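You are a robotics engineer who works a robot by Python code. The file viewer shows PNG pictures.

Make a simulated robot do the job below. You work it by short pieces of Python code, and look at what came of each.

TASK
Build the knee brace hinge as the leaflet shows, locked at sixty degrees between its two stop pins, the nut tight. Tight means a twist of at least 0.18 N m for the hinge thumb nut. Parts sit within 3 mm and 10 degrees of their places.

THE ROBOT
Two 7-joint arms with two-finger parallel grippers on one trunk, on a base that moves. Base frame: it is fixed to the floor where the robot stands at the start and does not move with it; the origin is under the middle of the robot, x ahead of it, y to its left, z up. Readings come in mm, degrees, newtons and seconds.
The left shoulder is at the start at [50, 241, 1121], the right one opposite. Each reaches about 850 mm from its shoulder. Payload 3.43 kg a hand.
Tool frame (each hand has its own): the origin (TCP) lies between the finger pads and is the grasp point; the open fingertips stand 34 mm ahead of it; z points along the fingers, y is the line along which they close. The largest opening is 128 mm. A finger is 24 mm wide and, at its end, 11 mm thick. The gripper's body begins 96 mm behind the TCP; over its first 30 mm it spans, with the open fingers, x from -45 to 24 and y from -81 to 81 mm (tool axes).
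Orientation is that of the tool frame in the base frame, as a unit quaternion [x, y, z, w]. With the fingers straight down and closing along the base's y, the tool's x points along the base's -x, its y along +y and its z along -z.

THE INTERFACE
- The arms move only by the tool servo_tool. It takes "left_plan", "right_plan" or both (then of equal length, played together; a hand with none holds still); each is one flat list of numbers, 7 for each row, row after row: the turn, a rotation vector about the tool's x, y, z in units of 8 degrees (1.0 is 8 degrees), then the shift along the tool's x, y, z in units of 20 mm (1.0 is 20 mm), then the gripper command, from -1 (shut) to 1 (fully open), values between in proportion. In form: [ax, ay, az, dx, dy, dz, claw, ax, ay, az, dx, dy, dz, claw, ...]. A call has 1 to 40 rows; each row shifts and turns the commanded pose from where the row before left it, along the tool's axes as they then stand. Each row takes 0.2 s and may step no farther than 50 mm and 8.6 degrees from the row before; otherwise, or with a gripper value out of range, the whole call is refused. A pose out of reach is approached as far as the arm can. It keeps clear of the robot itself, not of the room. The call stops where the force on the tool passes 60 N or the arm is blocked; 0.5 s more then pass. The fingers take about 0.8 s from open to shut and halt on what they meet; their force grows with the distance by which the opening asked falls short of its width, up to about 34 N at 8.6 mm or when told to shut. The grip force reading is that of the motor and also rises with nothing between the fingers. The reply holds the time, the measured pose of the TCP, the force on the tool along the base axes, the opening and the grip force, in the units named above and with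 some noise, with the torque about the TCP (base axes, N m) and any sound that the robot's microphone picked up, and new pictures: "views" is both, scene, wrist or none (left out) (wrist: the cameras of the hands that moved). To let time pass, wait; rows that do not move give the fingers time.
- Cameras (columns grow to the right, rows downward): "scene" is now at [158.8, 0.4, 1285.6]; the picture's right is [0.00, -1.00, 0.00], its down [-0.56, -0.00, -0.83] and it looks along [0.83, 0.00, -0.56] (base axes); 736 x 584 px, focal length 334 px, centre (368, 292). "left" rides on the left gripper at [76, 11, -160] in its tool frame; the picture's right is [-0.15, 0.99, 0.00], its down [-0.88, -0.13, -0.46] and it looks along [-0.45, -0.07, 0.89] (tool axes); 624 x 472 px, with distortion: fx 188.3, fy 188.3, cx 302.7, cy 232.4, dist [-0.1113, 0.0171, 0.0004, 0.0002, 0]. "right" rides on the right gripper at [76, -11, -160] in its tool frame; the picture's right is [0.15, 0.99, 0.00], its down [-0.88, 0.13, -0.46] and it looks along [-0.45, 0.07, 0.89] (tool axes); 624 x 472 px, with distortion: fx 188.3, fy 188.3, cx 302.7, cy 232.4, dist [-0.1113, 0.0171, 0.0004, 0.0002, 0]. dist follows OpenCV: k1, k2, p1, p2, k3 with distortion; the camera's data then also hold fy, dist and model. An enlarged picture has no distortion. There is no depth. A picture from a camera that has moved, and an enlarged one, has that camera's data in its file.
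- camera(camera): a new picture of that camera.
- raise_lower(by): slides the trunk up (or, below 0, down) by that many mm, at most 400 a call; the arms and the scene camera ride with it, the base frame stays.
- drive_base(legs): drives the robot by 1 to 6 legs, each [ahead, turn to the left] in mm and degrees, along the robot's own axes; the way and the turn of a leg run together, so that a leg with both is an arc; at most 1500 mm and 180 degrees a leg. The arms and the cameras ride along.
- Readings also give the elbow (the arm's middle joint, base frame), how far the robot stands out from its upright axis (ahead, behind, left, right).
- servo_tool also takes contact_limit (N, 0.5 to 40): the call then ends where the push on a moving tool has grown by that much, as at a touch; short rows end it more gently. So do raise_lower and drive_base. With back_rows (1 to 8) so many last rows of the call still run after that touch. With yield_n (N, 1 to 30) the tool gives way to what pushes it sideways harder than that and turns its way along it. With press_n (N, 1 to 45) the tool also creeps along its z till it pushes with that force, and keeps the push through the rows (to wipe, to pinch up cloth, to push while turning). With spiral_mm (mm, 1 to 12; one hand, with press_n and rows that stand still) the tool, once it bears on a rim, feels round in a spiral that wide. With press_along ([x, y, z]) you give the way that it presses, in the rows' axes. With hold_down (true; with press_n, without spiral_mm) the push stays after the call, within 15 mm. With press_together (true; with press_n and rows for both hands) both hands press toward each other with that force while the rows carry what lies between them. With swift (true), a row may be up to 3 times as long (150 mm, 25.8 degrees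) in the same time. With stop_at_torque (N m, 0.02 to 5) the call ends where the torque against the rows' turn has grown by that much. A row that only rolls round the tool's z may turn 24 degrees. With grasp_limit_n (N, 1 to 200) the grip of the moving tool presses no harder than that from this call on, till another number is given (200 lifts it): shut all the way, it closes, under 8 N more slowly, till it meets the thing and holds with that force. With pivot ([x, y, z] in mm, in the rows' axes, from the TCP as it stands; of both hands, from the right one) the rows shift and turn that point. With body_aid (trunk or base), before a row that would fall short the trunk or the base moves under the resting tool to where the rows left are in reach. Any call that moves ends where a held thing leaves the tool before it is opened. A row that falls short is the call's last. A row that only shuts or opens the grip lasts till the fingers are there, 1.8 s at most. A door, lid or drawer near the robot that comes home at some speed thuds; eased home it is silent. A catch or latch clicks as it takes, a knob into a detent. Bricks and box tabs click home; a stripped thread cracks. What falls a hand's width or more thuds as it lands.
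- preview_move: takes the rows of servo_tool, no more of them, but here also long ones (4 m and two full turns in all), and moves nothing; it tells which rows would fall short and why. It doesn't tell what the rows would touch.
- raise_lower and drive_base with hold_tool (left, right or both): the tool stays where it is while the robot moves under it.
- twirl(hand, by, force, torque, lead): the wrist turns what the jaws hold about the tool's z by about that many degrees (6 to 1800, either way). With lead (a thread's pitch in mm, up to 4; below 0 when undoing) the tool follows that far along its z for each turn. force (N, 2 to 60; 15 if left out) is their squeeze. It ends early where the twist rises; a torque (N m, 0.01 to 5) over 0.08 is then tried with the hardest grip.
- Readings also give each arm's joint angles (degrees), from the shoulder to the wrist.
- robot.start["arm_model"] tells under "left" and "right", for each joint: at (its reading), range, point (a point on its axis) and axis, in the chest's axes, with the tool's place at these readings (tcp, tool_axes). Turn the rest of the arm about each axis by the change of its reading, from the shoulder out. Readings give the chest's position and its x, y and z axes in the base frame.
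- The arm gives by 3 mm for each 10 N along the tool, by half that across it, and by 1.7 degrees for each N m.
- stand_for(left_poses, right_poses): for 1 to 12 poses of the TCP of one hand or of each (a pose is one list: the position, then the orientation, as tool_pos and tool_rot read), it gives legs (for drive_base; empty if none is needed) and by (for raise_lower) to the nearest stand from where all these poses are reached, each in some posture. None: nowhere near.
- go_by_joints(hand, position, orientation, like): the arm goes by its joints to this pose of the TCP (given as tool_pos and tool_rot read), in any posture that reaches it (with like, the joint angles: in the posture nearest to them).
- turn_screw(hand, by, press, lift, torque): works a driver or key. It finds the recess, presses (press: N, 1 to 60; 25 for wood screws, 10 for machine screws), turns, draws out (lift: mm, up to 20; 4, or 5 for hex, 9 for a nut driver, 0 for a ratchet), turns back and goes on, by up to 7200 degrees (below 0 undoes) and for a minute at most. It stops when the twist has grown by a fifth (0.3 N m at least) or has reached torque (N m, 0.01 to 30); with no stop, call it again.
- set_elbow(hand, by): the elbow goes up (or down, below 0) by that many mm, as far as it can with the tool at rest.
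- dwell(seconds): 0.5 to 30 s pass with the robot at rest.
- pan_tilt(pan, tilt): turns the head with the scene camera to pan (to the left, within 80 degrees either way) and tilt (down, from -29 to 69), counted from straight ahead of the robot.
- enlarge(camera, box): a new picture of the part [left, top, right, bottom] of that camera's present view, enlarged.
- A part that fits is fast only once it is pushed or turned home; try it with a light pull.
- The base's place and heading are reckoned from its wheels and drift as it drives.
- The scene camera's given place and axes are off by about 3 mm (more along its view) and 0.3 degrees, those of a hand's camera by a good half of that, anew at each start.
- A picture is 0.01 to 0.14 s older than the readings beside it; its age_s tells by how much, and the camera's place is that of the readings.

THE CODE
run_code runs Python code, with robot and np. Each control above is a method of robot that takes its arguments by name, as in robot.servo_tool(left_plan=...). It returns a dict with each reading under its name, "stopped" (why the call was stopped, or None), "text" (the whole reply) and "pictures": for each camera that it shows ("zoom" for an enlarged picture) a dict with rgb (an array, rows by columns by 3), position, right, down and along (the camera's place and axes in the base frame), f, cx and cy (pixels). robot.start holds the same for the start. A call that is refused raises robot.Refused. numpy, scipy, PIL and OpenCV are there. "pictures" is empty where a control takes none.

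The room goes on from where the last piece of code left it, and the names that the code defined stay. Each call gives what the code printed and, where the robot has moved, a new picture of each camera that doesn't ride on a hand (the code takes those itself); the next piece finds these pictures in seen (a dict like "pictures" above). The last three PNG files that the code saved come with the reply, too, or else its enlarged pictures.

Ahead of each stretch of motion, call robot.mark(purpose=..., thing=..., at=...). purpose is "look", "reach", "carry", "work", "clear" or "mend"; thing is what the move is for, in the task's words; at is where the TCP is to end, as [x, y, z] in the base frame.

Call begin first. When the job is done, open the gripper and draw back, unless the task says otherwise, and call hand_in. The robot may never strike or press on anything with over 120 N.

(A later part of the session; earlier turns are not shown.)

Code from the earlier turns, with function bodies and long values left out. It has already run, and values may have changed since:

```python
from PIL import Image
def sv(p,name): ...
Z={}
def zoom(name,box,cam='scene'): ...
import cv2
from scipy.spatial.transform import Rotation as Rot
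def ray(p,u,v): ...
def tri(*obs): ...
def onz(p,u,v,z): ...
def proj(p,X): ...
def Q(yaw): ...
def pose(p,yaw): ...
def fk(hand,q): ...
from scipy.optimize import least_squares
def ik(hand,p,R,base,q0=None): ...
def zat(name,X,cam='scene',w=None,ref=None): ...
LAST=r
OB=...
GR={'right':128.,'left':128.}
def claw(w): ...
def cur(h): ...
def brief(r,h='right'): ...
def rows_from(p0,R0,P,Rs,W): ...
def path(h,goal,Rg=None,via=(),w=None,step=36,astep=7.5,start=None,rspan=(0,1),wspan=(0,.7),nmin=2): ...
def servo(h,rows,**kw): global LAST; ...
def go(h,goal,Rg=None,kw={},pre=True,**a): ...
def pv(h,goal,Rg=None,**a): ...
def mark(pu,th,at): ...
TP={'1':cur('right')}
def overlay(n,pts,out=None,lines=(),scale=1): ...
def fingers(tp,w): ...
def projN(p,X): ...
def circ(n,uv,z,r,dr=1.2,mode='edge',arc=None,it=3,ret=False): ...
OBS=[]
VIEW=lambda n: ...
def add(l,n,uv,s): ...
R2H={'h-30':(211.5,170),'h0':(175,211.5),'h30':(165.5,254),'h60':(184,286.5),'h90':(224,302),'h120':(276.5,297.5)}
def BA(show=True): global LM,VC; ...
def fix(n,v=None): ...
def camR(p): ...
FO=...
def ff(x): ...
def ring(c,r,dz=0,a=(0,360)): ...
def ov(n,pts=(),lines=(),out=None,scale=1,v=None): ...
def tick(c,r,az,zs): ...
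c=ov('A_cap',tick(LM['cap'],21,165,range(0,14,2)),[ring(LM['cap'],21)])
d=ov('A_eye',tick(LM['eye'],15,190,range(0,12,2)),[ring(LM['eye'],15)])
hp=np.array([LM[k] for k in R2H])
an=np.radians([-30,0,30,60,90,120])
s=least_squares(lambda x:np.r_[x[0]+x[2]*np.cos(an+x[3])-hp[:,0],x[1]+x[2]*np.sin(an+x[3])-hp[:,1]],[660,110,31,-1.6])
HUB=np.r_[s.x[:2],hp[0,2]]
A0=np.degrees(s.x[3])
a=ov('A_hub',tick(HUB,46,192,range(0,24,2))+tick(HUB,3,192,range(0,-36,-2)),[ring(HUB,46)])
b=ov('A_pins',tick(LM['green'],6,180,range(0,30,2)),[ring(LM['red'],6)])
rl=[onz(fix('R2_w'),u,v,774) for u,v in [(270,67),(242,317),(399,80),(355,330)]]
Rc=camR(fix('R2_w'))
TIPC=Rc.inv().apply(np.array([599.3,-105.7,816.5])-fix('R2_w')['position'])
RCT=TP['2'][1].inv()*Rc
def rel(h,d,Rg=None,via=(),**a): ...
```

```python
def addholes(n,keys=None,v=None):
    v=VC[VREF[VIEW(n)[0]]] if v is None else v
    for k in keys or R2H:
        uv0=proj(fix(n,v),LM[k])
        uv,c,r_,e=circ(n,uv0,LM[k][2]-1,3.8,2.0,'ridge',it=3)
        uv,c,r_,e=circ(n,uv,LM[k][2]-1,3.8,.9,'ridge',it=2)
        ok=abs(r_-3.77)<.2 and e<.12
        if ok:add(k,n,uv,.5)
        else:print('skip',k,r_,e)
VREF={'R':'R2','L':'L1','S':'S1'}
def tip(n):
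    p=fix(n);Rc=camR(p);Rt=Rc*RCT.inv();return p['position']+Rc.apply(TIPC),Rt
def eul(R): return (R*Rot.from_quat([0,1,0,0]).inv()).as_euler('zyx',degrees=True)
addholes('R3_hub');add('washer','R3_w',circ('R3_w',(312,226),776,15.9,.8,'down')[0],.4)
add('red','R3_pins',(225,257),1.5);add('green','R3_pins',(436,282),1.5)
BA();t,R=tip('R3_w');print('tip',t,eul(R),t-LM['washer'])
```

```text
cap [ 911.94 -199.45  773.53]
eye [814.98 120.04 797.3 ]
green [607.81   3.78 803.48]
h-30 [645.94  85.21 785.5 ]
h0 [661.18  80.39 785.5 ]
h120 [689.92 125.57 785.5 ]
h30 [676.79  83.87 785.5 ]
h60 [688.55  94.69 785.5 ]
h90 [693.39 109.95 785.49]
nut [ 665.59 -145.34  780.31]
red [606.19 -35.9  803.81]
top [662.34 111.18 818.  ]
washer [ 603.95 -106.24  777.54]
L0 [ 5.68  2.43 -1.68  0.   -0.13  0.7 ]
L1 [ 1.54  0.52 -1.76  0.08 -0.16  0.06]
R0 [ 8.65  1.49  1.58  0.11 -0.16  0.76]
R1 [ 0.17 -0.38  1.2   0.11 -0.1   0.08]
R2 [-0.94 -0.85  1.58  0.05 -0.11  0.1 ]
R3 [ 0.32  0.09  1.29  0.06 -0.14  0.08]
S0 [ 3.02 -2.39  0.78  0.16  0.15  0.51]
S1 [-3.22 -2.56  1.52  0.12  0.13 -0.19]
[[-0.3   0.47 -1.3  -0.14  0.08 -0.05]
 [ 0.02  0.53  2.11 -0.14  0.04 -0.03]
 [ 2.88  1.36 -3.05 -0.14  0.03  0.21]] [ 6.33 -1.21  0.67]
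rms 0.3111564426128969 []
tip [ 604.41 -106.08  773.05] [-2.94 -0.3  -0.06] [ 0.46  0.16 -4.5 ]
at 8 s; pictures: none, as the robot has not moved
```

```python
def grip(h,w,n=1,**kw): return servo(h,[0,0,0,0,0,0,claw(w)]*n,**kw)
r=grip('right',0,grasp_limit_n=18)
zat('R3b_w',LM['washer'],'right',w=90)
print(Z['R3b_w']['position'],Z['R3_w']['position'])
```

```text
right t 8.7 pos [605.1, -107.4, 806.0] yaw,ry,rx [-2.98 -0.34 -0.12] F [0.3, 0.4, -0.8] T [-0.02, -0.04, 0.0] w 31.2 gf 16.1 stop None
[ 526.3 -115.   967. ] [ 526.5 -115.1  966.8]
at 9 s; pictures: scene, R3b_w.png
```

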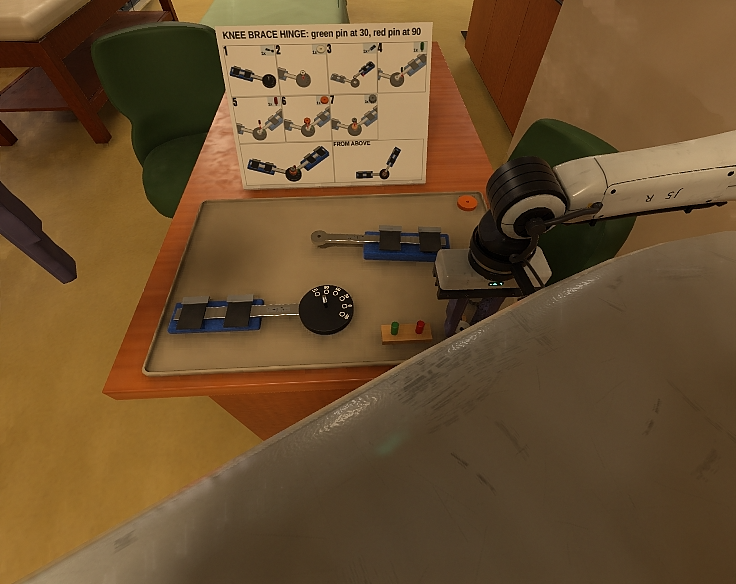

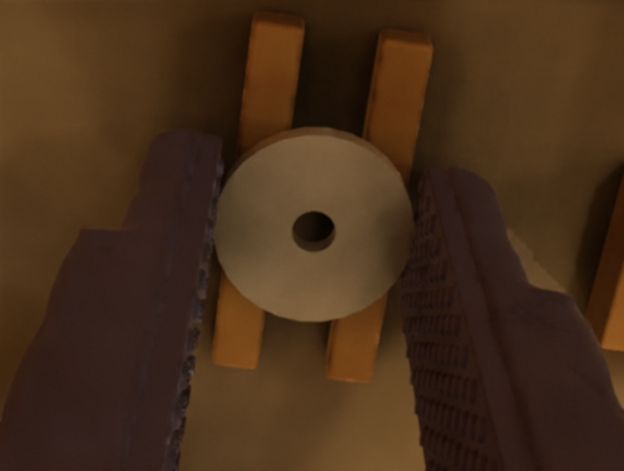

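```python
def hubfit():
    global HUB,A0
    hp=np.array([LM[k] for k in R2H]);an=np.radians([-30,0,30,60,90,120])
    s=least_squares(lambda x:np.r_[x[0]+x[2]*np.cos(an+x[3])-hp[:,0],x[1]+x[2]*np.sin(an+x[3])-hp[:,1]],[660,110,31,-1.6])
    HUB=np.r_[s.x[:2],hp[0,2]];A0=np.degrees(s.x[3]);return HUB,A0
print(hubfit())
mark('carry','washer',[662,110.3,820])
r=go('right',[662,110.3,857],Q(-20),via=[[605,-107,882],[660,102,886]],rspan=(.15,.9))
TP['4']=cur('right')
zat('R4_pins',[606,-18,790],'right',w=104);zat('R4_nut',LM['nut'],'right',w=80)
zat('R4_hub',HUB+[0,0,15],'right',w=104);zat('S4_hub',HUB+[0,0,20],w=70);zat('L4_hub',HUB+[0,0,20],'left',w=50)
```

```text
(array([662.51, 111.27, 785.5 ]), np.float64(-92.46159550716287))
right t 11.7 pos [663.6, 110.8, 858.5] yaw,ry,rx [-19.81   0.27  -0.19] F [-0.5, 0.7, -0.3] T [-0.01, 0.03, 0.0] w 31.2 gf 16.1 stop None
at 12 s; pictures: scene, R4_hub.png, S4_hub.png, L4_hub.png
```

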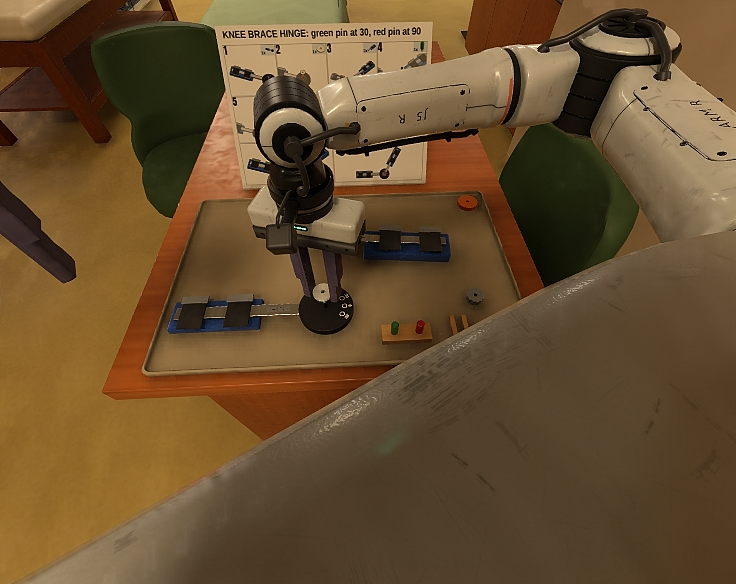

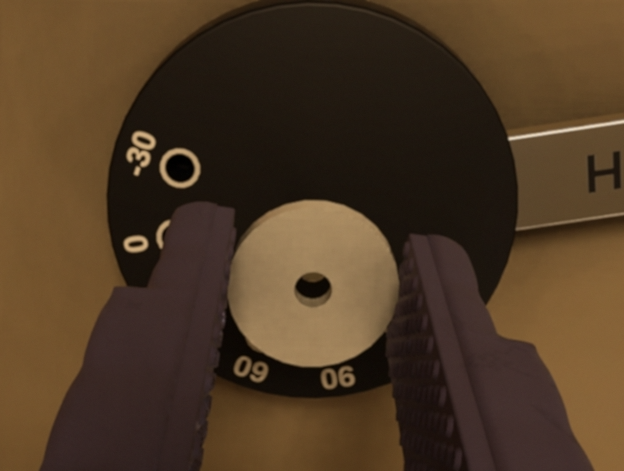

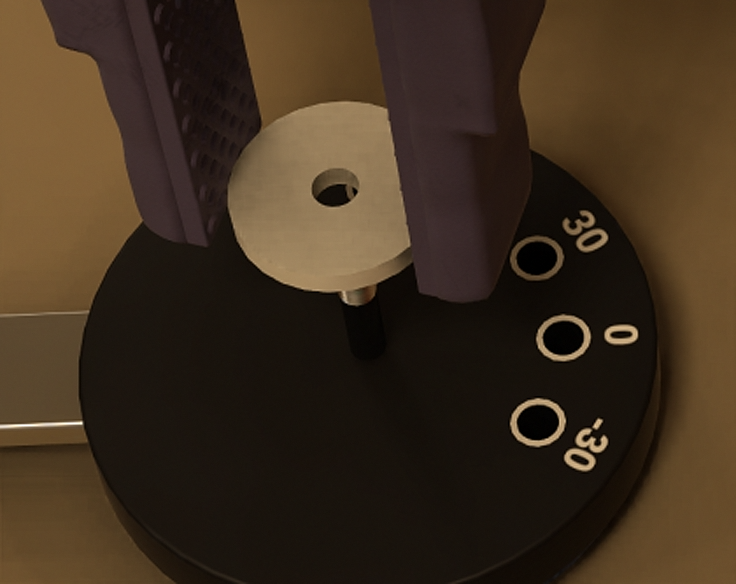

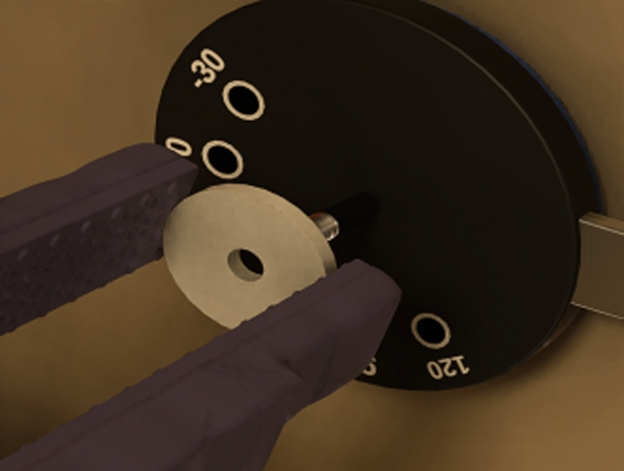

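```python
def local(n,keys,show=True):
    p=fix(n,VC[VREF[n[0]]]);Z['_']=p;d=[]
    for k in keys:
        uv0=proj(p,LM[k]);uv,c,r_,e=circ('_',uv0,LM[k][2],3.8,2.0,'ridge');uv,c,r_,e=circ('_',uv,LM[k][2],3.8,.9,'ridge',it=2)
        if abs(r_-3.77)<.2 and e<.12:d.append(uv-uv0)
        else:print('skip',n,k,r_,e)
    if show:print(n,'shift px',np.array(d).round(1).tolist())
    d=np.mean(d,0);p['cx']+=d[0];p['cy']+=d[1];Z[n+'*']=p;return p
VREF['R']='R3'
local('S4_hub',['h-30','h0','h30']);local('L4_hub',['h-30','h0','h120']);local('R4_hub',['h-30'])
a=circ('S4_hub*',(335,187),830,15.9,.8,'down',arc=[(20,170)]);b=circ('L4_hub*',(246,264),830,15.9,.8,'down',arc=[(130,240),(290,350)]);c=circ('R4_hub*',(313,288),830,15.9,.8,'down',arc=[(-70,30),(110,210)])
print(a,b,c,sep='\n')
a=circ('S4_hub*',(335,187),830,3.4,.6,'up');b=circ('L4_hub*',(246,264),830,3.4,.6,'up');c=circ('R4_hub*',(313,288),830,3.4,.6,'up')
print(a,b,c,sep='\n')
X,e=tri(('S4_hub*',*a[0]),('L4_hub*',*b[0]),('R4_hub*',*c[0]));print(X,e,X-HUB)
X2,e=tri(('S4_hub*',*a[0]),('L4_hub*',*b[0]));print(X2,e,X2-HUB)
```

```text
S4_hub shift px [[-0.5, 0.2], [0.7, 0.2], [-0.2, 0.3]]
L4_hub shift px [[-0.6, 0.3], [-0.3, 0.3], [-0.1, 0.1]]
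R4_hub shift px [[6.2, 5.0]]
(array([338.66, 189.8 ]), array([661.57, 110.99, 830.  ]), np.float64(16.411449506125585), 0.08430778713526621)
(array([244.98, 264.75]), array([662.11, 111.3 , 830.  ]), np.float64(15.85008394305741), 0.08211722533133425)
(array([312.56, 286.74]), array([661.51, 111.49, 830.  ]), np.float64(16.50019689085109), 0.055331231443062734)
(array([335.34, 187.33]), array([662.06, 111.47, 830.  ]), np.float64(3.4964123863981356), 0.020805135160329558)
(array([245.55, 265.25]), array([662.19, 111.41, 830.  ]), np.float64(3.497097273379771), 0.02022976678799293)
(array([313.12, 290.08]), array([662.18, 111.46, 830.  ]), np.float64(3.449581066697128), 0.0213455479771667)
[662.11 111.46 830.04] [0.05, 0.02, 0.05] [-0.4   0.19 44.54]
[662.06 111.47 830.07] [0.03, 0.03] [-0.44  0.2  44.57]
at 12 s; pictures: none, as the robot has not moved
```

```python
def crop(im,n,X,w,scale):
    u,v=(proj(n,X)*scale).astype(int);im=np.pad(im,((w,w),(w,w),(0,0)));return im[v+w//2:v+w+w//2,u+w//2:u+w+w//2]
L=[ring(X,16),ring(X,16,-4),ring(X,3.5)]
ims=[crop(overlay(n,[],None,L,2),n,X,500,2) for n in['S4_hub*','L4_hub*','R4_hub*']]
ims2=[crop(overlay(n,[],None,[],2),n,X,500,2) for n in['S4_hub*','L4_hub*','R4_hub*']]
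Image.fromarray(np.vstack([np.hstack(ims),np.hstack(ims2)])).save('o1.png')
```

```text
at 12 s; pictures: o1.png
```

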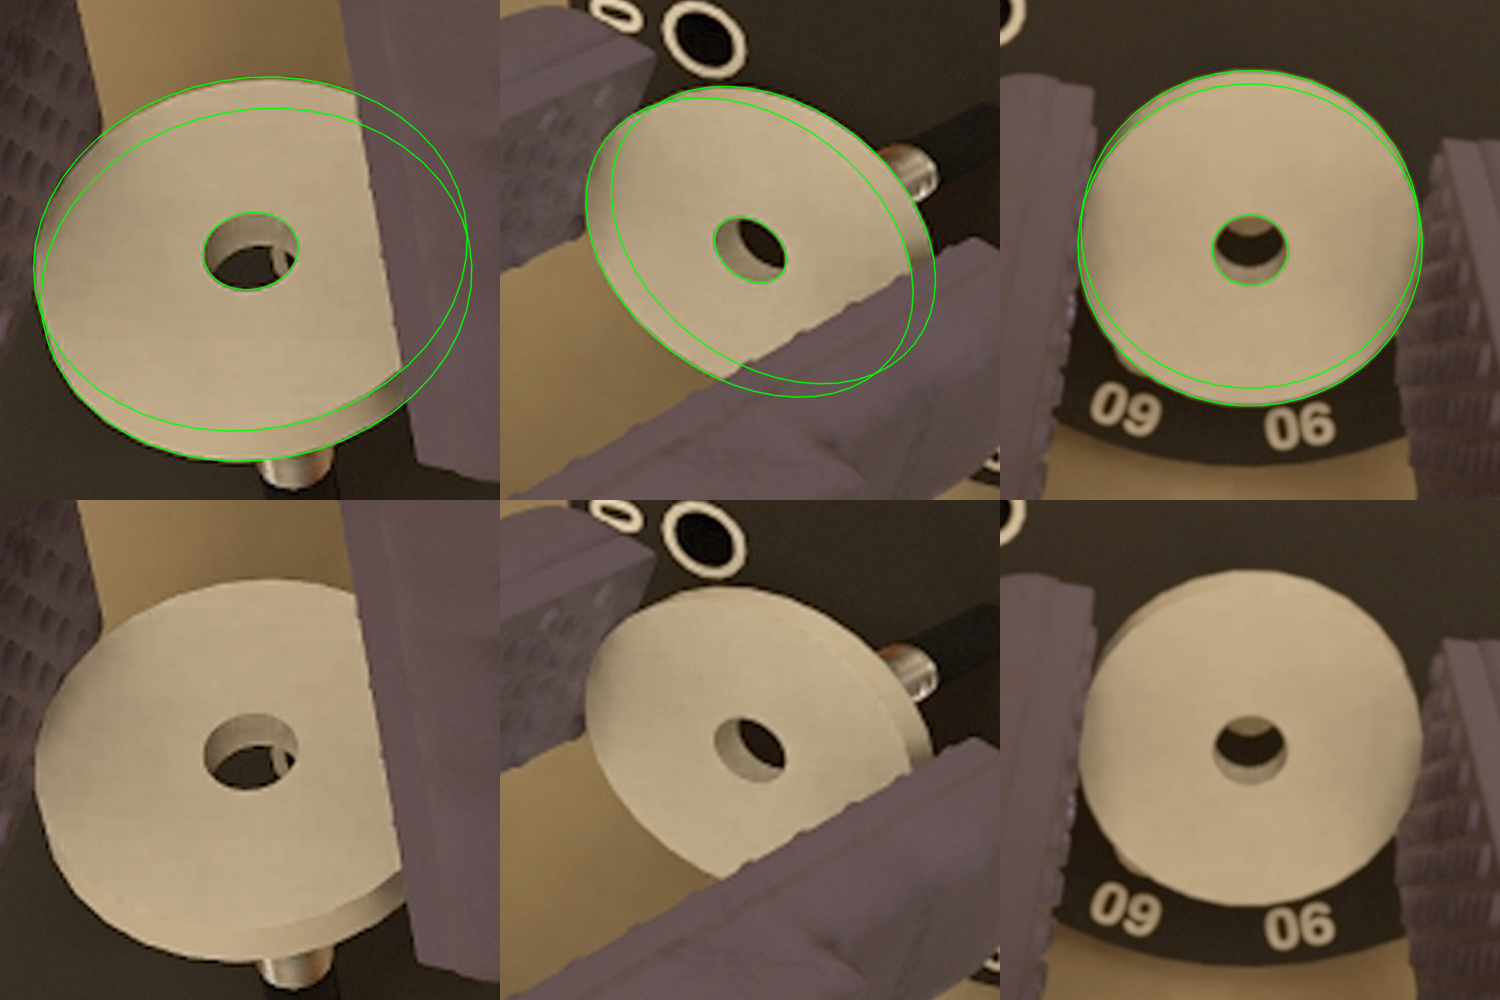

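```python
def line(h,ds,Rs=None,w=None):
    """rows through cumulative base-frame offsets ds"""
    p,R=cur(h);n=len(ds)
    return rows_from(p,R,[p+np.array(d,float) for d in ds],Rs or [R]*n,[GR[h] if w is None else w]*n if np.ndim(w)==0 else w)
mark('carry','washer',[663.9,110.5,818.5])
ds=[[.3,-.25,-z] for z in [3,6,9,12,16,21,26,31,35,37.5,39,40]]
r=servo('right',line('right',ds),contact_limit=6)
zat('S5_hub',HUB+[0,0,10],w=70);zat('L5_hub',HUB+[0,0,10],'left',w=50)
```

```text
right t 14.3 pos [663.6, 111.0, 818.3] yaw,ry,rx [-20.28   0.11   0.02] F [-0.8, 0.6, 3.3] T [0.03, -0.04, -0.03] w 31.2 gf 17.0 stop None
at 14 s; pictures: scene, S5_hub.png, L5_hub.png
```

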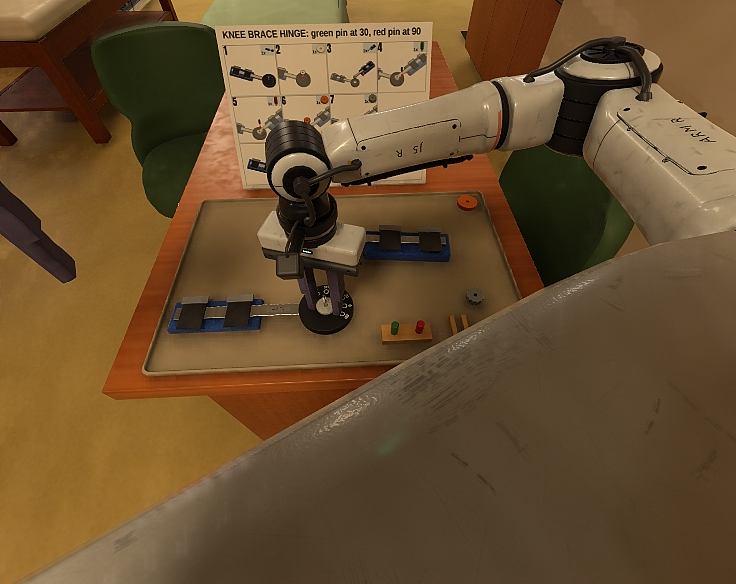

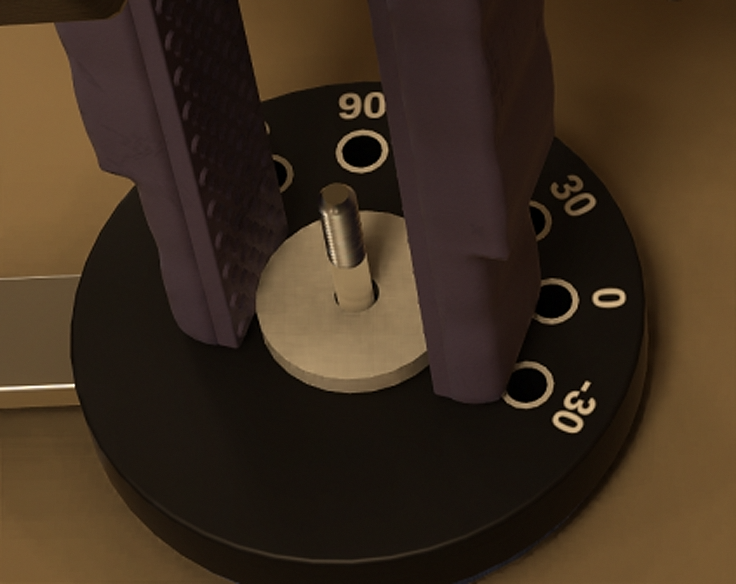

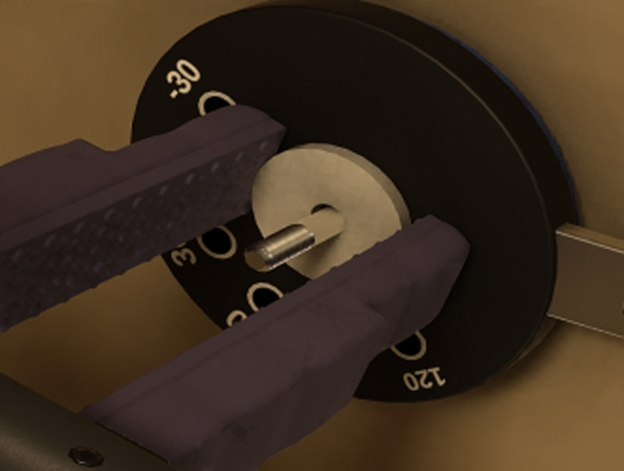

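```python
B=fix('B_calf');Lc=fix('L1_cap');E=LM['eye']
e1,e2=onz(B,632.5,256.5,797.3),onz(B,635.5,285,797.3);end=(e1+e2)/2
ux=(end-E)/np.linalg.norm(end-E);uy=np.cross([0,0,1],ux);AC=np.degrees(np.arctan2(ux[1],ux[0]));print(end,AC)
loc=lambda X:np.array([(X-E)@ux,(X-E)@uy,X[2]])
print('bar',[loc(onz(B,*q,797.3)) for q in [(82,267),(86,238),(328,275),(328,246),(632.5,256.5),(635.5,285)]])
print('pad top',[loc(onz(B,*q,789.3)) for q in [(261,228),(255,318),(646,241),(656,332)]])
print('pad bot',[loc(onz(B,*q,765.3)) for q in [(256,358),(652,372)]])
for nm,a,b in [('strap1 near a',(328.5,314),(457,170)),('strap1 near b',(427,317),(394,155)),('strap2 near a',(515,320),(338,131)),('strap2 near b',(615,323),(274,112)),('buckle1 far',(327,200),(452,244)),('buckle2 far',(612,208),(272,185))]:
    X,e=tri((B,*a),(Lc,*b));print(nm,loc(X),e)
def ortho(p,c,ux,z,rx,ry,s=4):
    uy=np.cross([0,0,1],ux);a,b=np.meshgrid(np.arange(*rx,1/s),np.arange(ry[1],ry[0],-1/s))
    X=np.array([c[0],c[1],z])+a[...,None]*ux+b[...,None]*uy;U=(projN(p,X)-.5).astype('float32')
    im=cv2.remap(np.ascontiguousarray(p['rgb']).astype('uint8'),U[...,0],U[...,1],cv2.INTER_CUBIC);return (255*(im/255.)**.6).astype('uint8')
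Image.fromarray(np.vstack([ortho(B,E,ux,797.3,(-25,255),(-50,50)),ortho(Lc,E,ux,797.3,(-25,255),(-50,50))])).save('o1.png')
```

```text
[ 780.87 -116.68  797.3 ] -98.1996899736023
bar [array([ 13.85,  -8.88, 797.3 ]), array([ 13.49,   7.6 , 797.3 ]), array([114.53,  -8.46, 797.3 ]), array([114.02,   7.87, 797.3 ]), array([239.21,   7.95, 797.3 ]), array([239.12,  -7.95, 797.3 ])]
pad top [array([ 85.24,  24.93, 789.3 ]), array([ 85.65, -26.07, 789.3 ]), array([247.77,  25.13, 789.3 ]), array([247.36, -25.74, 789.3 ])]
pad bot [array([ 85.8 , -26.84, 765.3 ]), array([250.44, -26.44, 765.3 ])]
strap1 near a [115.27 -33.79 799.72] [1.44, 1.44]
strap1 near b [154.55 -30.57 799.63] [0.67, 0.67]
strap2 near a [188.87 -33.87 801.37] [0.69, 0.69]
strap2 near b [228.78 -30.65 799.47] [0.17, 0.17]
buckle1 far [112.79  28.86 802.62] [0.26, 0.26]
buckle2 far [231.66  30.48 801.76] [0.45, 0.45]
at 14 s; pictures: o1.png
```

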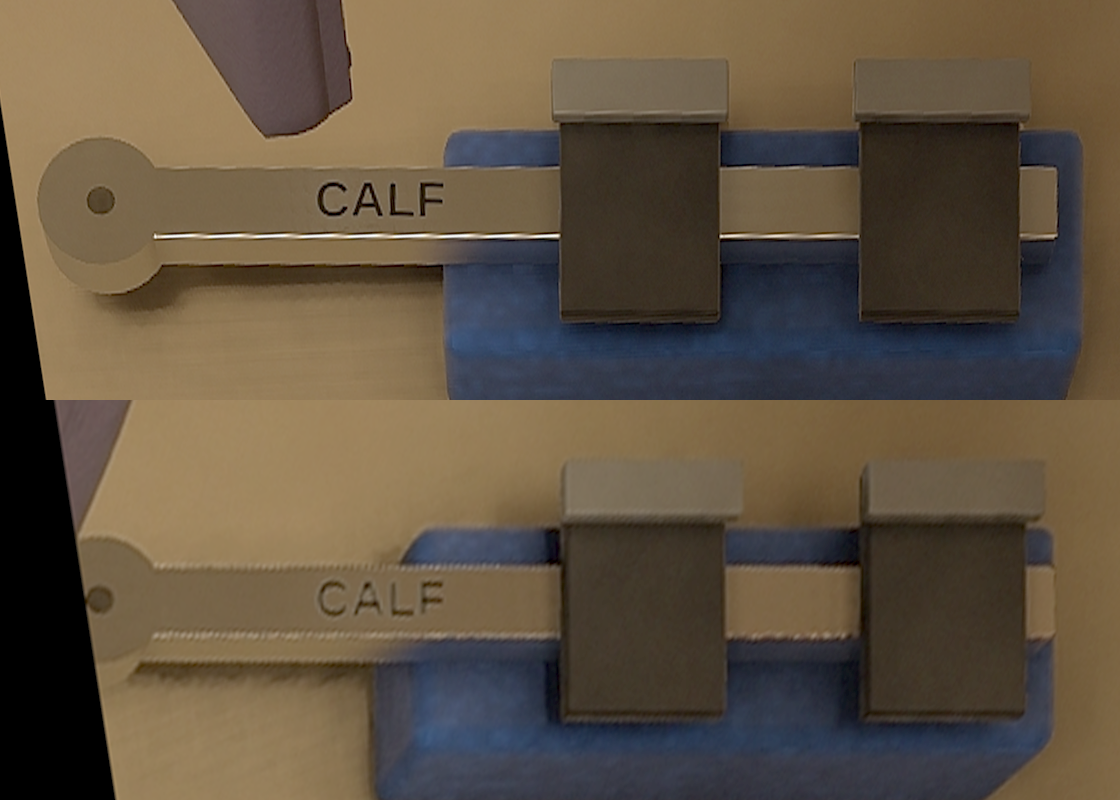

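```python
OFF=np.array([.8,-1.1,33.2])
GC=E+97*ux;GC[2]=771
mark('clear','washer',cur('right')[0])
r=grip('right',44)
mark('reach','calf bar',GC+OFF)
p,_=cur('right');g=GC+OFF+[0,0,42]
r=go('right',g,Q(AC),via=[p+[0,0,70],g+[0,0,38]],w=68,rspan=(.12,.9),wspan=(.2,.6))
zat('R6_eye',E,'right',w=70);zat('R6_hub',HUB,'right',w=104)
zat('R6_g',GC+[0,0,25],'right',w=130);zat('S6_g',GC+[0,20,30],w=122);zat('S6_hub',HUB+[0,0,10],w=70)
```

```text
right t 15.1 pos [663.5, 111.1, 818.2] yaw,ry,rx [-20.28   0.    -0.  ] F [-0.5, -0.4, 3.6] T [0.01, -0.04, -0.02] w 44.1 gf 0.0 stop None
right t 19.4 pos [801.9, 21.9, 845.5] yaw,ry,rx [-98.03   0.17  -0.15] F [0.6, 0.2, -0.1] T [-0.01, 0.0, 0.0] w 68.5 gf 0.0 stop None
at 19 s; pictures: scene, R6_g.png, S6_g.png, S6_hub.png
```

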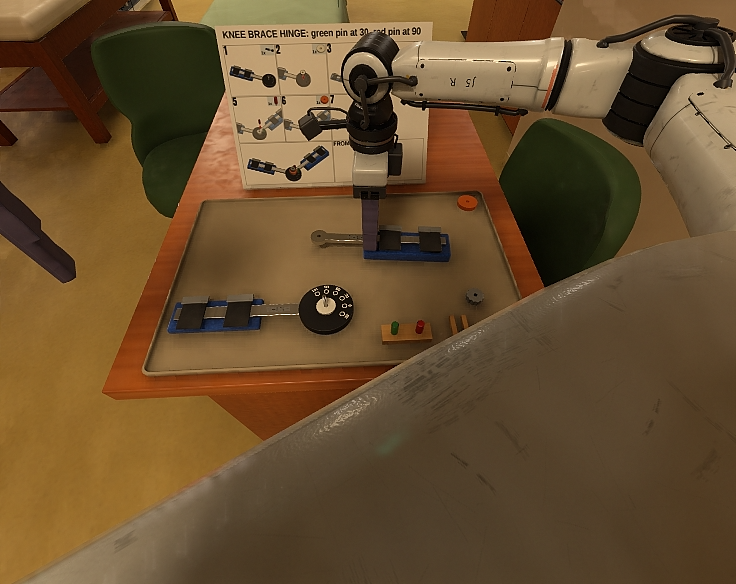

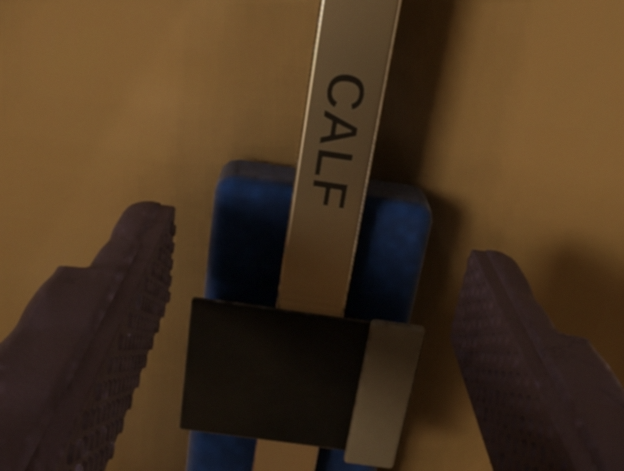

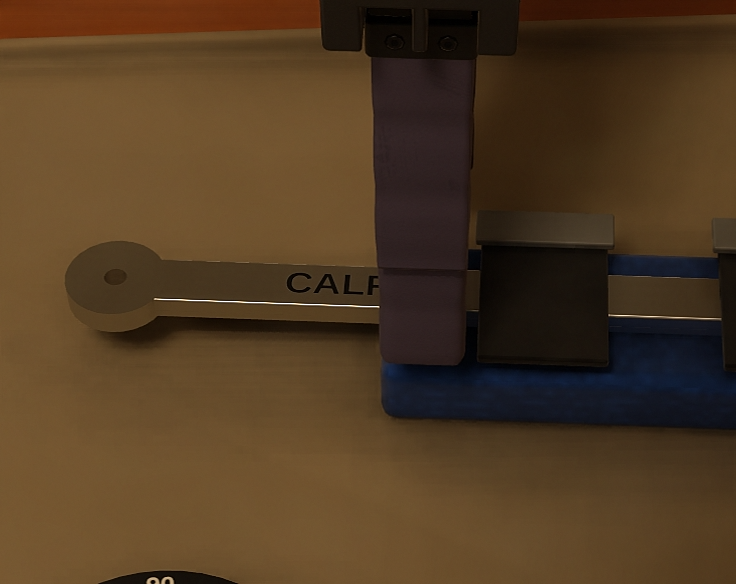

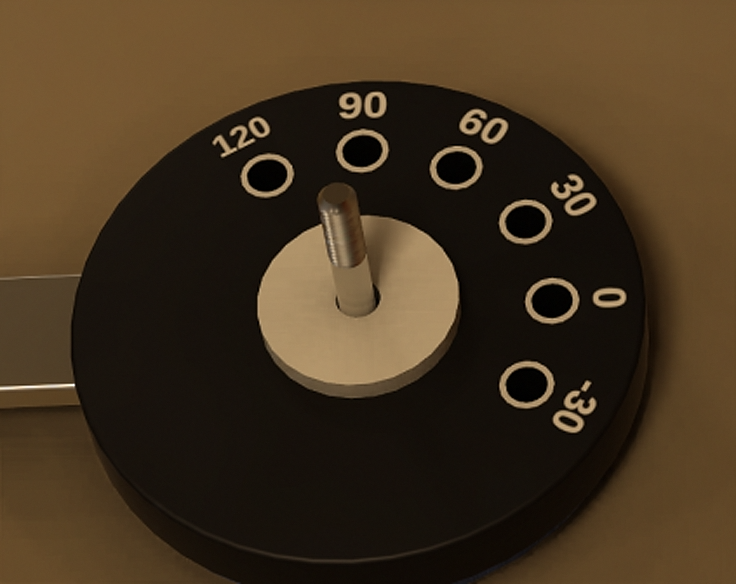

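```python
def guess(n,ref='R3',refpic='R3_w'):
    Rd=camR(Z[n])*camR(Z[refpic]).inv();return np.r_[Rd.apply(VC[ref][:3]),Rd.apply(VC[ref][3:])]
v=guess('R6_hub');addholes('R6_hub',v=v)
uv=proj(fix('R6_eye',v),E);a=circ('R6_eye',uv,796,3.4,2,'edge');a=circ('R6_eye',a[0],796,3.4,.6,'edge');print(uv,a);add('eye','R6_eye',a[0],.5)
BA();hubfit();E=LM['eye'];t,R=tip('R6_g');print('tip',t,eul(R),loc(t))
P=fix('R6_g');print([loc(onz(P,*q,797.3)) for q in [(320,1),(402,1),(276,303),(346,314)]],loc(onz(P,424,327,802.5)),loc(onz(P,193,297,800)))
sv(Z['R6_eye'],'o1.png');sv(Z['R6_hub'],'o2.png')
```

```text
skip h-30 4.0645866381663565 0.33879040420186035
skip h0 4.124514208152204 0.3130003166567752
skip h30 2.2929034538164506 0.17232310850817778
skip h60 2.0650066041101613 0.08376539410800776
skip h90 4.786191161639809 0.5889624652748768
skip h120 4.28539189263436 0.39130177874376226
[301.79 239.16] (array([314.2 , 216.12]), array([816.18, 123.27, 796.  ]), np.float64(3.014126592822342), 0.21465450450729295)
cap [ 913.99 -198.5   772.99]
eye [816.41 121.34 796.85]
green [609.04   4.72 803.03]
h-30 [647.13  86.27 785.03]
h0 [662.4   81.46 785.03]
h120 [691.13 126.72 785.03]
h30 [678.03  84.96 785.03]
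h60 [689.79  95.82 785.03]
h90 [694.63 111.1  785.03]
nut [ 667.11 -144.52  779.78]
red [607.46 -35.   803.36]
top [663.5  112.28 817.57]
washer [ 605.35 -105.43  777.  ]
L0 [ 6.16  3.06 -1.72  0.02 -0.16  0.78]
L1 [ 1.86  1.48 -1.72  0.1  -0.19  0.14]
R0 [ 9.68  2.07  1.37  0.08 -0.18  0.82]
R1 [ 1.01  0.64  1.11  0.08 -0.15  0.14]
R2 [ 0.23 -0.06  1.38  0.03 -0.13  0.16]
R3 [ 1.5   0.87  1.05  0.04 -0.17  0.14]
R6 [ 0.2  -1.34  1.15 -0.18 -0.02  0.14]
S0 [ 3.55 -1.87  0.63  0.16  0.13  0.57]
S1 [-2.64 -1.87  1.31  0.12  0.09 -0.12]
[[ 0.23  1.52 -0.55 -0.16  0.08 -0.11]
 [ 0.8   0.99  2.34 -0.17  0.09 -0.09]
 [ 2.19  1.09 -2.51 -0.11 -0.01  0.17]] [ 6.22 -1.34  0.67]
rms 0.30889471147650305 []
tip [803.29  18.06 810.69] [-97.94   0.28  -0.07] [104.1    1.75 810.69]
[array([ 45.23,  -6.79, 797.3 ]), array([ 42.48,  11.14, 797.3 ]), array([118.73,  -6.74, 797.3 ]), array([119.04,  11.73, 797.3 ])] [117.3   31.54 802.5 ] [119.14 -27.96 800.  ]
at 19 s; pictures: o1.png, o2.png
```

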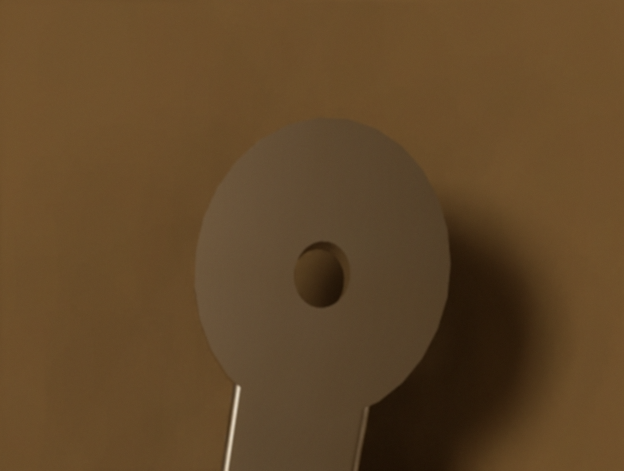

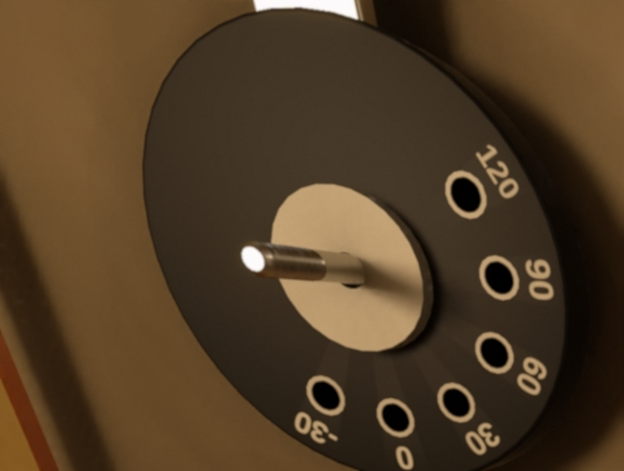

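```python
OBS[:]=[o for o in OBS if o[1]!='R6'];BA(False);hubfit();E=LM['eye']
def pnp(view,obs,sp=2.5,sr=.3):
    def f(v):
        return np.r_[np.ravel([(proj(fix(n,v),LM[l] if isinstance(l,str) else l)-uv)/s for l,n,uv,s in obs]),v[:3]/sp,v[3:]/sr]
    s=least_squares(f,np.zeros(6),loss='soft_l1',f_scale=2);VC[view]=s.x;print('pnp',view,s.x,'res',s.fun[:-6].round(1));return s.x
def ringobs(n,d): return [(k,n,circ(n,uv,785,3.8,1.2,'ridge')[0],.6) for k,uv in d.items()]
o=ringobs('R6_hub',{'h-30':(325,396),'h0':(395,417),'h30':(456,403),'h60':(494,353),'h90':(498,277),'h120':(465,194)})
a=circ('R6_eye',(322,274),796,3.5,.5,'up');print(a,circ('R6_eye',(322,274),796,15.5,.5,'edge',arc=[(-50,210)]));o.append(('eye','R6_eye',a[0],.8));o.append(('top','R6_hub',(253,259),1.5))
zat('R6_pins',[606,-18,790],'right',w=104);zat('S6_f',[770,28,830],w=80);zat('L6_f',[800,22,815],'left',w=80)
pnp('R6',o);t,R=tip('R6_g');print('tip',t,eul(R),loc(t))
P=fix('R6_g');print([loc(onz(P,*q,797.3)) for q in [(320,1),(402,1),(276,303),(346,314)]],loc(onz(P,424,327,802.5)),loc(onz(P,193,297,800)))
print(LAST['text']);p,R=cur('right');print(R.inv().apply(Z['R6_g']['position']-p))
local('S6_hub',list(R2H));
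```

```text
(array([321.93, 274.77]), array([817.43, 117.21, 796.  ]), np.float64(3.480073708045314), 0.017285887484907114) (array([322.15, 275.05]), array([817.46, 117.18, 796.  ]), np.float64(15.846979569329767), 0.03147959204110684)
pnp R6 [-2.26  2.47  2.4   0.06  0.07  0.09] res [ 0.3 -0.1 -0.   0.  -0.3 -0.  -0.4 -0.   0.1  0.   0.2  0.2  0.1 -0.1 -0.1  0.1]
tip [800.46  22.67 811.62] [-97.99   0.37   0.17] [ 98.44  -0.48 811.62]
[array([ 39.6 ,  -8.98, 797.3 ]), array([ 36.85,   9.05, 797.3 ]), array([113.39,  -9.  , 797.3 ]), array([113.7 ,   9.55, 797.3 ])] [111.99  29.45 802.5 ] [113.82 -30.31 800.  ]
clock: 19.4
left_tool_pos: [528.5, 370.6, 1066.7]
left_tool_rot: [-0.216, 0.977, 0.0, 0.001]
left_force: [-0.5, -1.0, 0.1]
left_ft_torque: [0.03, 0.03, 0.02]
left_width: 128.1
left_grip_force: 0.0
left_joint angles: [114.2, 39.7, -86.4, 103.2, -67.1, 103.7, -113.0]
left_elbow: [302.5, 551.5, 1223.6]
right_tool_pos: [801.9, 21.9, 845.5]
right_tool_rot: [0.755, 0.656, -0.002, 0.0]
right_force: [0.6, 0.2, -0.1]
right_ft_torque: [-0.01, 0.0, 0.0]
right_width: 68.5
right_grip_force: 0.0
right_joint angles: [87.0, 46.3, -92.6, 88.5, -91.9, 85.3, -14.8]
right_elbow: [669.5, -246.3, 1108.2]
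right joints allow a turn about the tool's z of: [180.0, -150.0]
trunk travel left (down, up): [-292.0, 109.0]
robot x, y, heading: [227.5, 50.7, 25.0]
stands out: [580.0, 280.0, 485.0, 515.0]
chest position: [226.3, 48.0, 1120.3]
chest axes: [[0.908, 0.4189, 0.0], [-0.4189, 0.908, 0.0], [0.0, 0.0, 1.0]]
head pan, tilt: [-29.9, 54.9]
[  73.54  -11.16 -159.59]
S6_hub shift px [[0.7, -0.4], [0.1, -0.4], [0.8, -0.3], [0.6, -0.6], [0.4, -0.3], [0.6, -0.3]]
at 19 s; pictures: R6_pins.png, S6_f.png, L6_f.png
```

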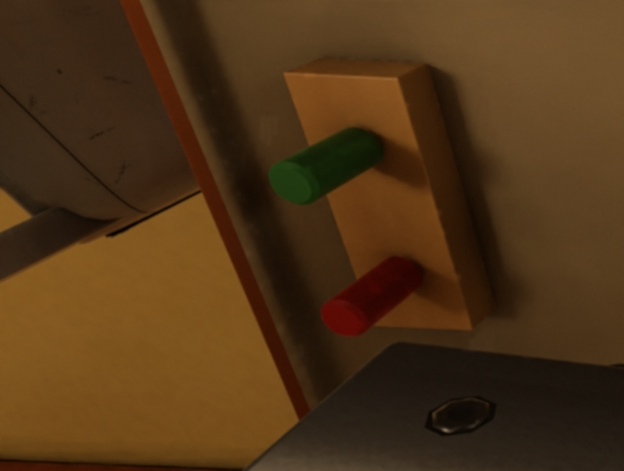

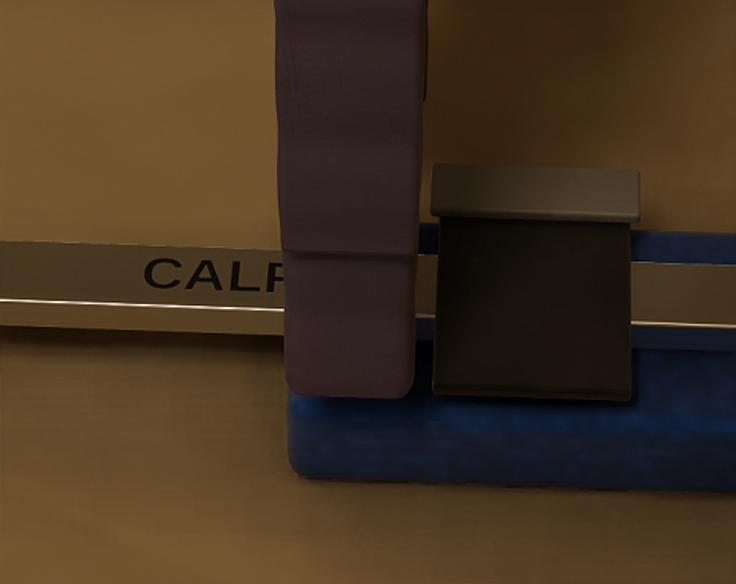

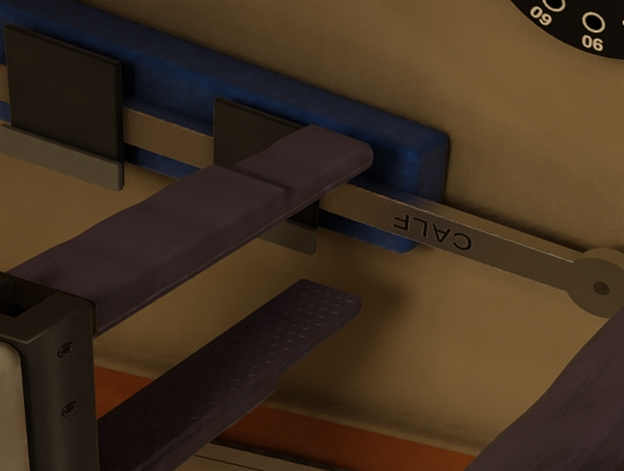

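```python
d=-2.0*ux+0.6*uy
mark('reach','calf bar',cur('right')[0]+d+[0,0,-41])
r=rel('right',d+[0,0,-41],via=[d+[0,0,-12]],step=16)
r=grip('right',0,grasp_limit_n=200)
zat('R7_eye',E,'right',w=70);zat('R7_g',GC+[0,0,25],'right',w=130);zat('S7_g',GC+[0,20,30],w=122)
```

```text
right t 20.6 pos [802.4, 24.7, 803.7] yaw,ry,rx [-98.03   0.17  -0.15] F [-0.1, 0.5, -0.8] T [0.0, 0.0, 0.02] w 68.5 gf 0.1 stop None
right t 22.0 pos [802.4, 24.6, 803.7] yaw,ry,rx [-98.03   0.    -0.  ] F [-0.9, 0.4, 0.0] T [-0.01, 0.01, -0.01] w 57.4 gf 33.8 stop None
at 22 s; pictures: scene, R7_eye.png, R7_g.png, S7_g.png
```

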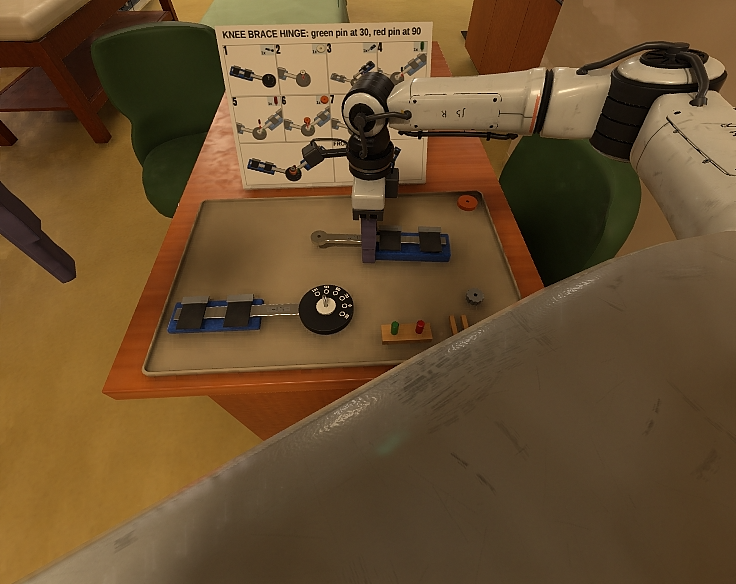

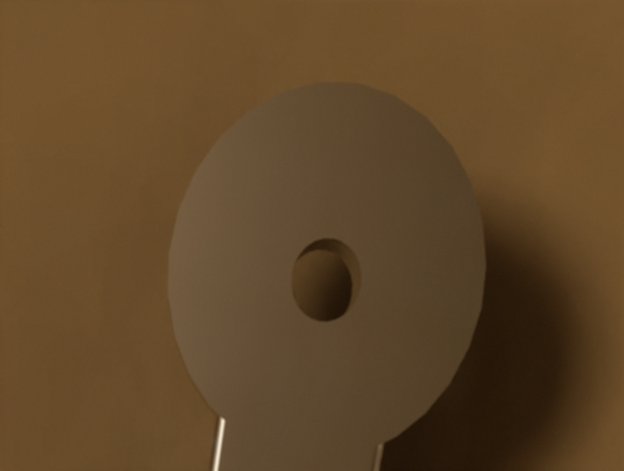

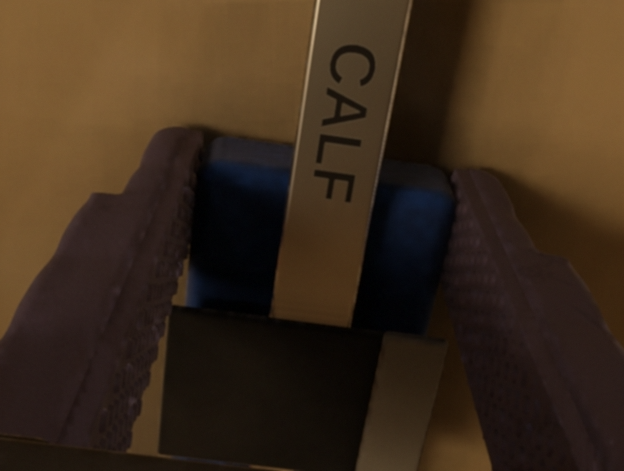

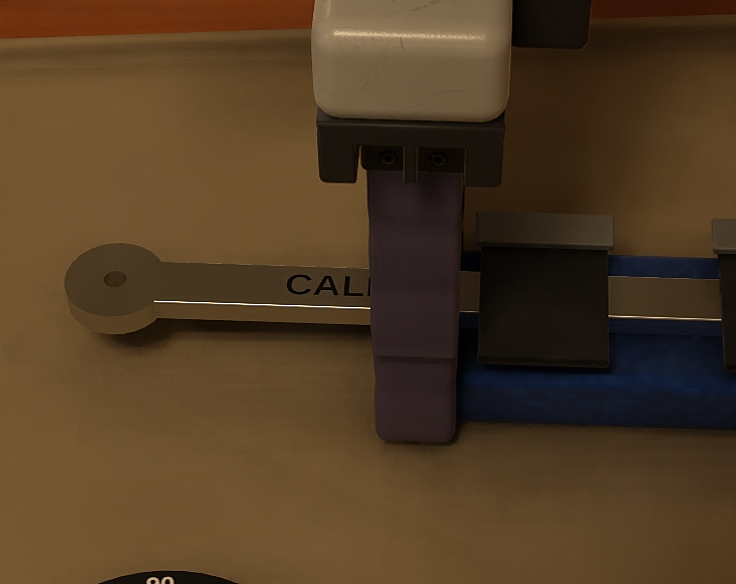

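```python
A6=A0+60;u6=np.array([np.cos(np.radians(A6)),np.sin(np.radians(A6)),0])
g=HUB+96.4*u6+[1.3,-.8,0];g[2]=841
mark('carry','calf bar',[g[0],g[1],804])
p,_=cur('right')
r=go('right',g,Q(A6),via=[p+[0,0,46],g+[12,-7,10]],rspan=(.15,.95))
zat('R8_eye',HUB+[0,0,30],'right',w=130);zat('S8_hub',HUB+[10,0,25],w=80);zat('L8_hub',HUB+[0,0,25],'left',w=55)
```

```text
right t 23.8 pos [801.7, 24.0, 835.7] yaw,ry,rx [-85.7    0.33   0.15] F [0.0, 0.7, -0.2] T [0.03, -0.01, -0.02] w 4.8 gf 0.1 stop stopped in row 7 (right hand): the held thing left the tool; the commanded pose is now the measured one
at 24 s; pictures: scene, R8_eye.png, S8_hub.png, L8_hub.png
```

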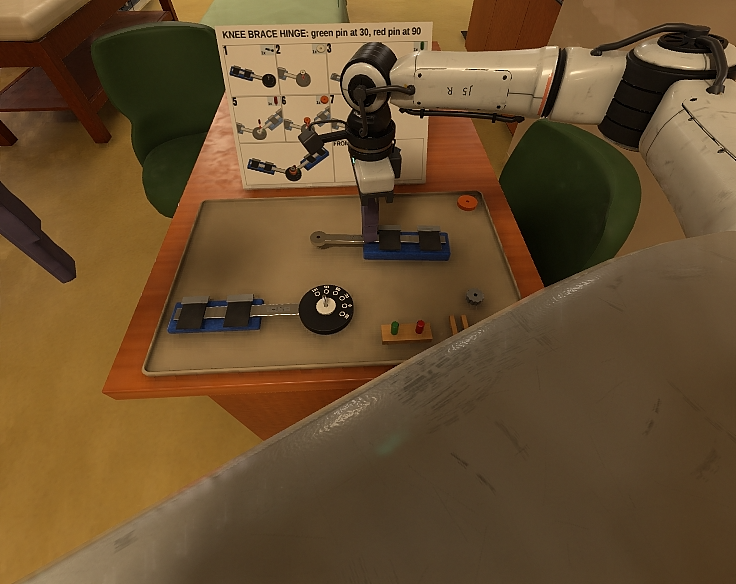

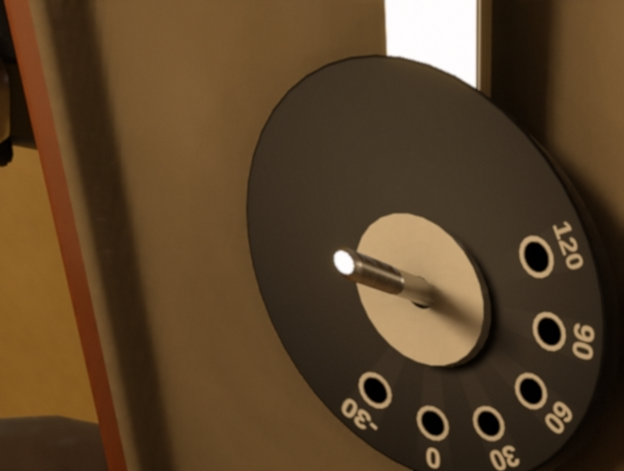

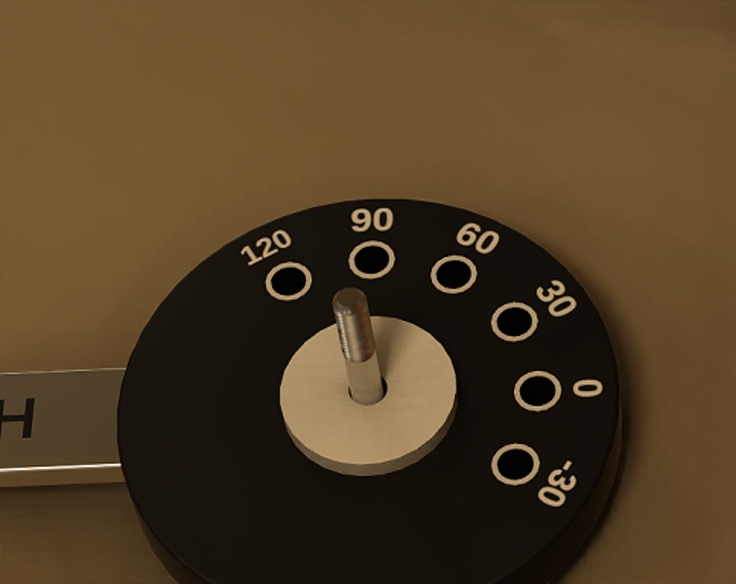

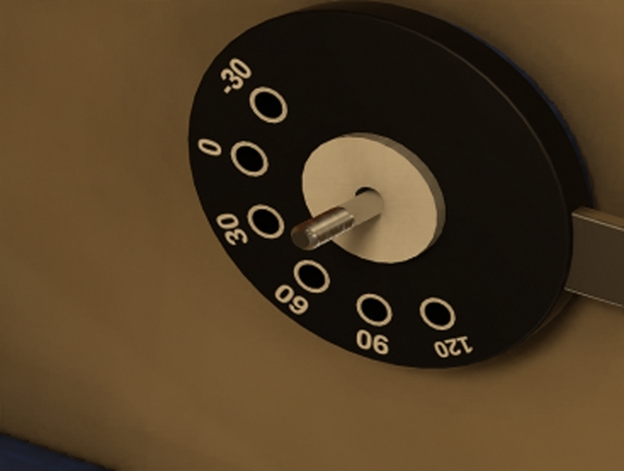

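```python
print(LAST['text'])
zat('R8_e',E,'right',w=70);zat('R8_g',GC+[0,0,25],'right',w=130);zat('S8_g',GC+[0,-30,30],w=160);zat('L8_g',[795,0,795],'left',w=90)
```

```text
clock: 23.8
left_tool_pos: [528.5, 370.6, 1066.7]
left_tool_rot: [-0.216, 0.977, 0.0, 0.001]
left_force: [0.3, 0.1, 0.1]
left_ft_torque: [-0.01, 0.02, -0.07]
left_width: 128.1
left_grip_force: 0.1
left_joint angles: [114.2, 39.7, -86.4, 103.2, -67.0, 103.7, -113.0]
left_elbow: [302.5, 551.5, 1223.6]
right_tool_pos: [801.7, 24.0, 835.7]
right_tool_rot: [0.68, 0.733, -0.001, -0.003]
right_force: [0.0, 0.7, -0.2]
right_ft_torque: [0.03, -0.01, -0.02]
right_width: 4.8
right_grip_force: 0.1
right_joint angles: [85.6, 45.9, -92.3, 88.2, -92.5, 84.4, -27.2]
right_elbow: [668.7, -241.2, 1101.5]
right joints allow a turn about the tool's z of: [200.0, -140.0]
trunk travel left (down, up): [-291.0, 110.0]
robot x, y, heading: [227.5, 50.7, 25.0]
stands out: [582.0, 280.0, 485.0, 514.0]
chest position: [226.3, 48.0, 1120.3]
chest axes: [[0.908, 0.4189, 0.0], [-0.4189, 0.908, 0.0], [0.0, 0.0, 1.0]]
head pan, tilt: [-29.9, 54.9]
stopped in row 7 (right hand): the held thing left the tool; the commanded pose is now the measured one
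at 24 s; pictures: R8_g.png, S8_g.png, L8_g.png
```

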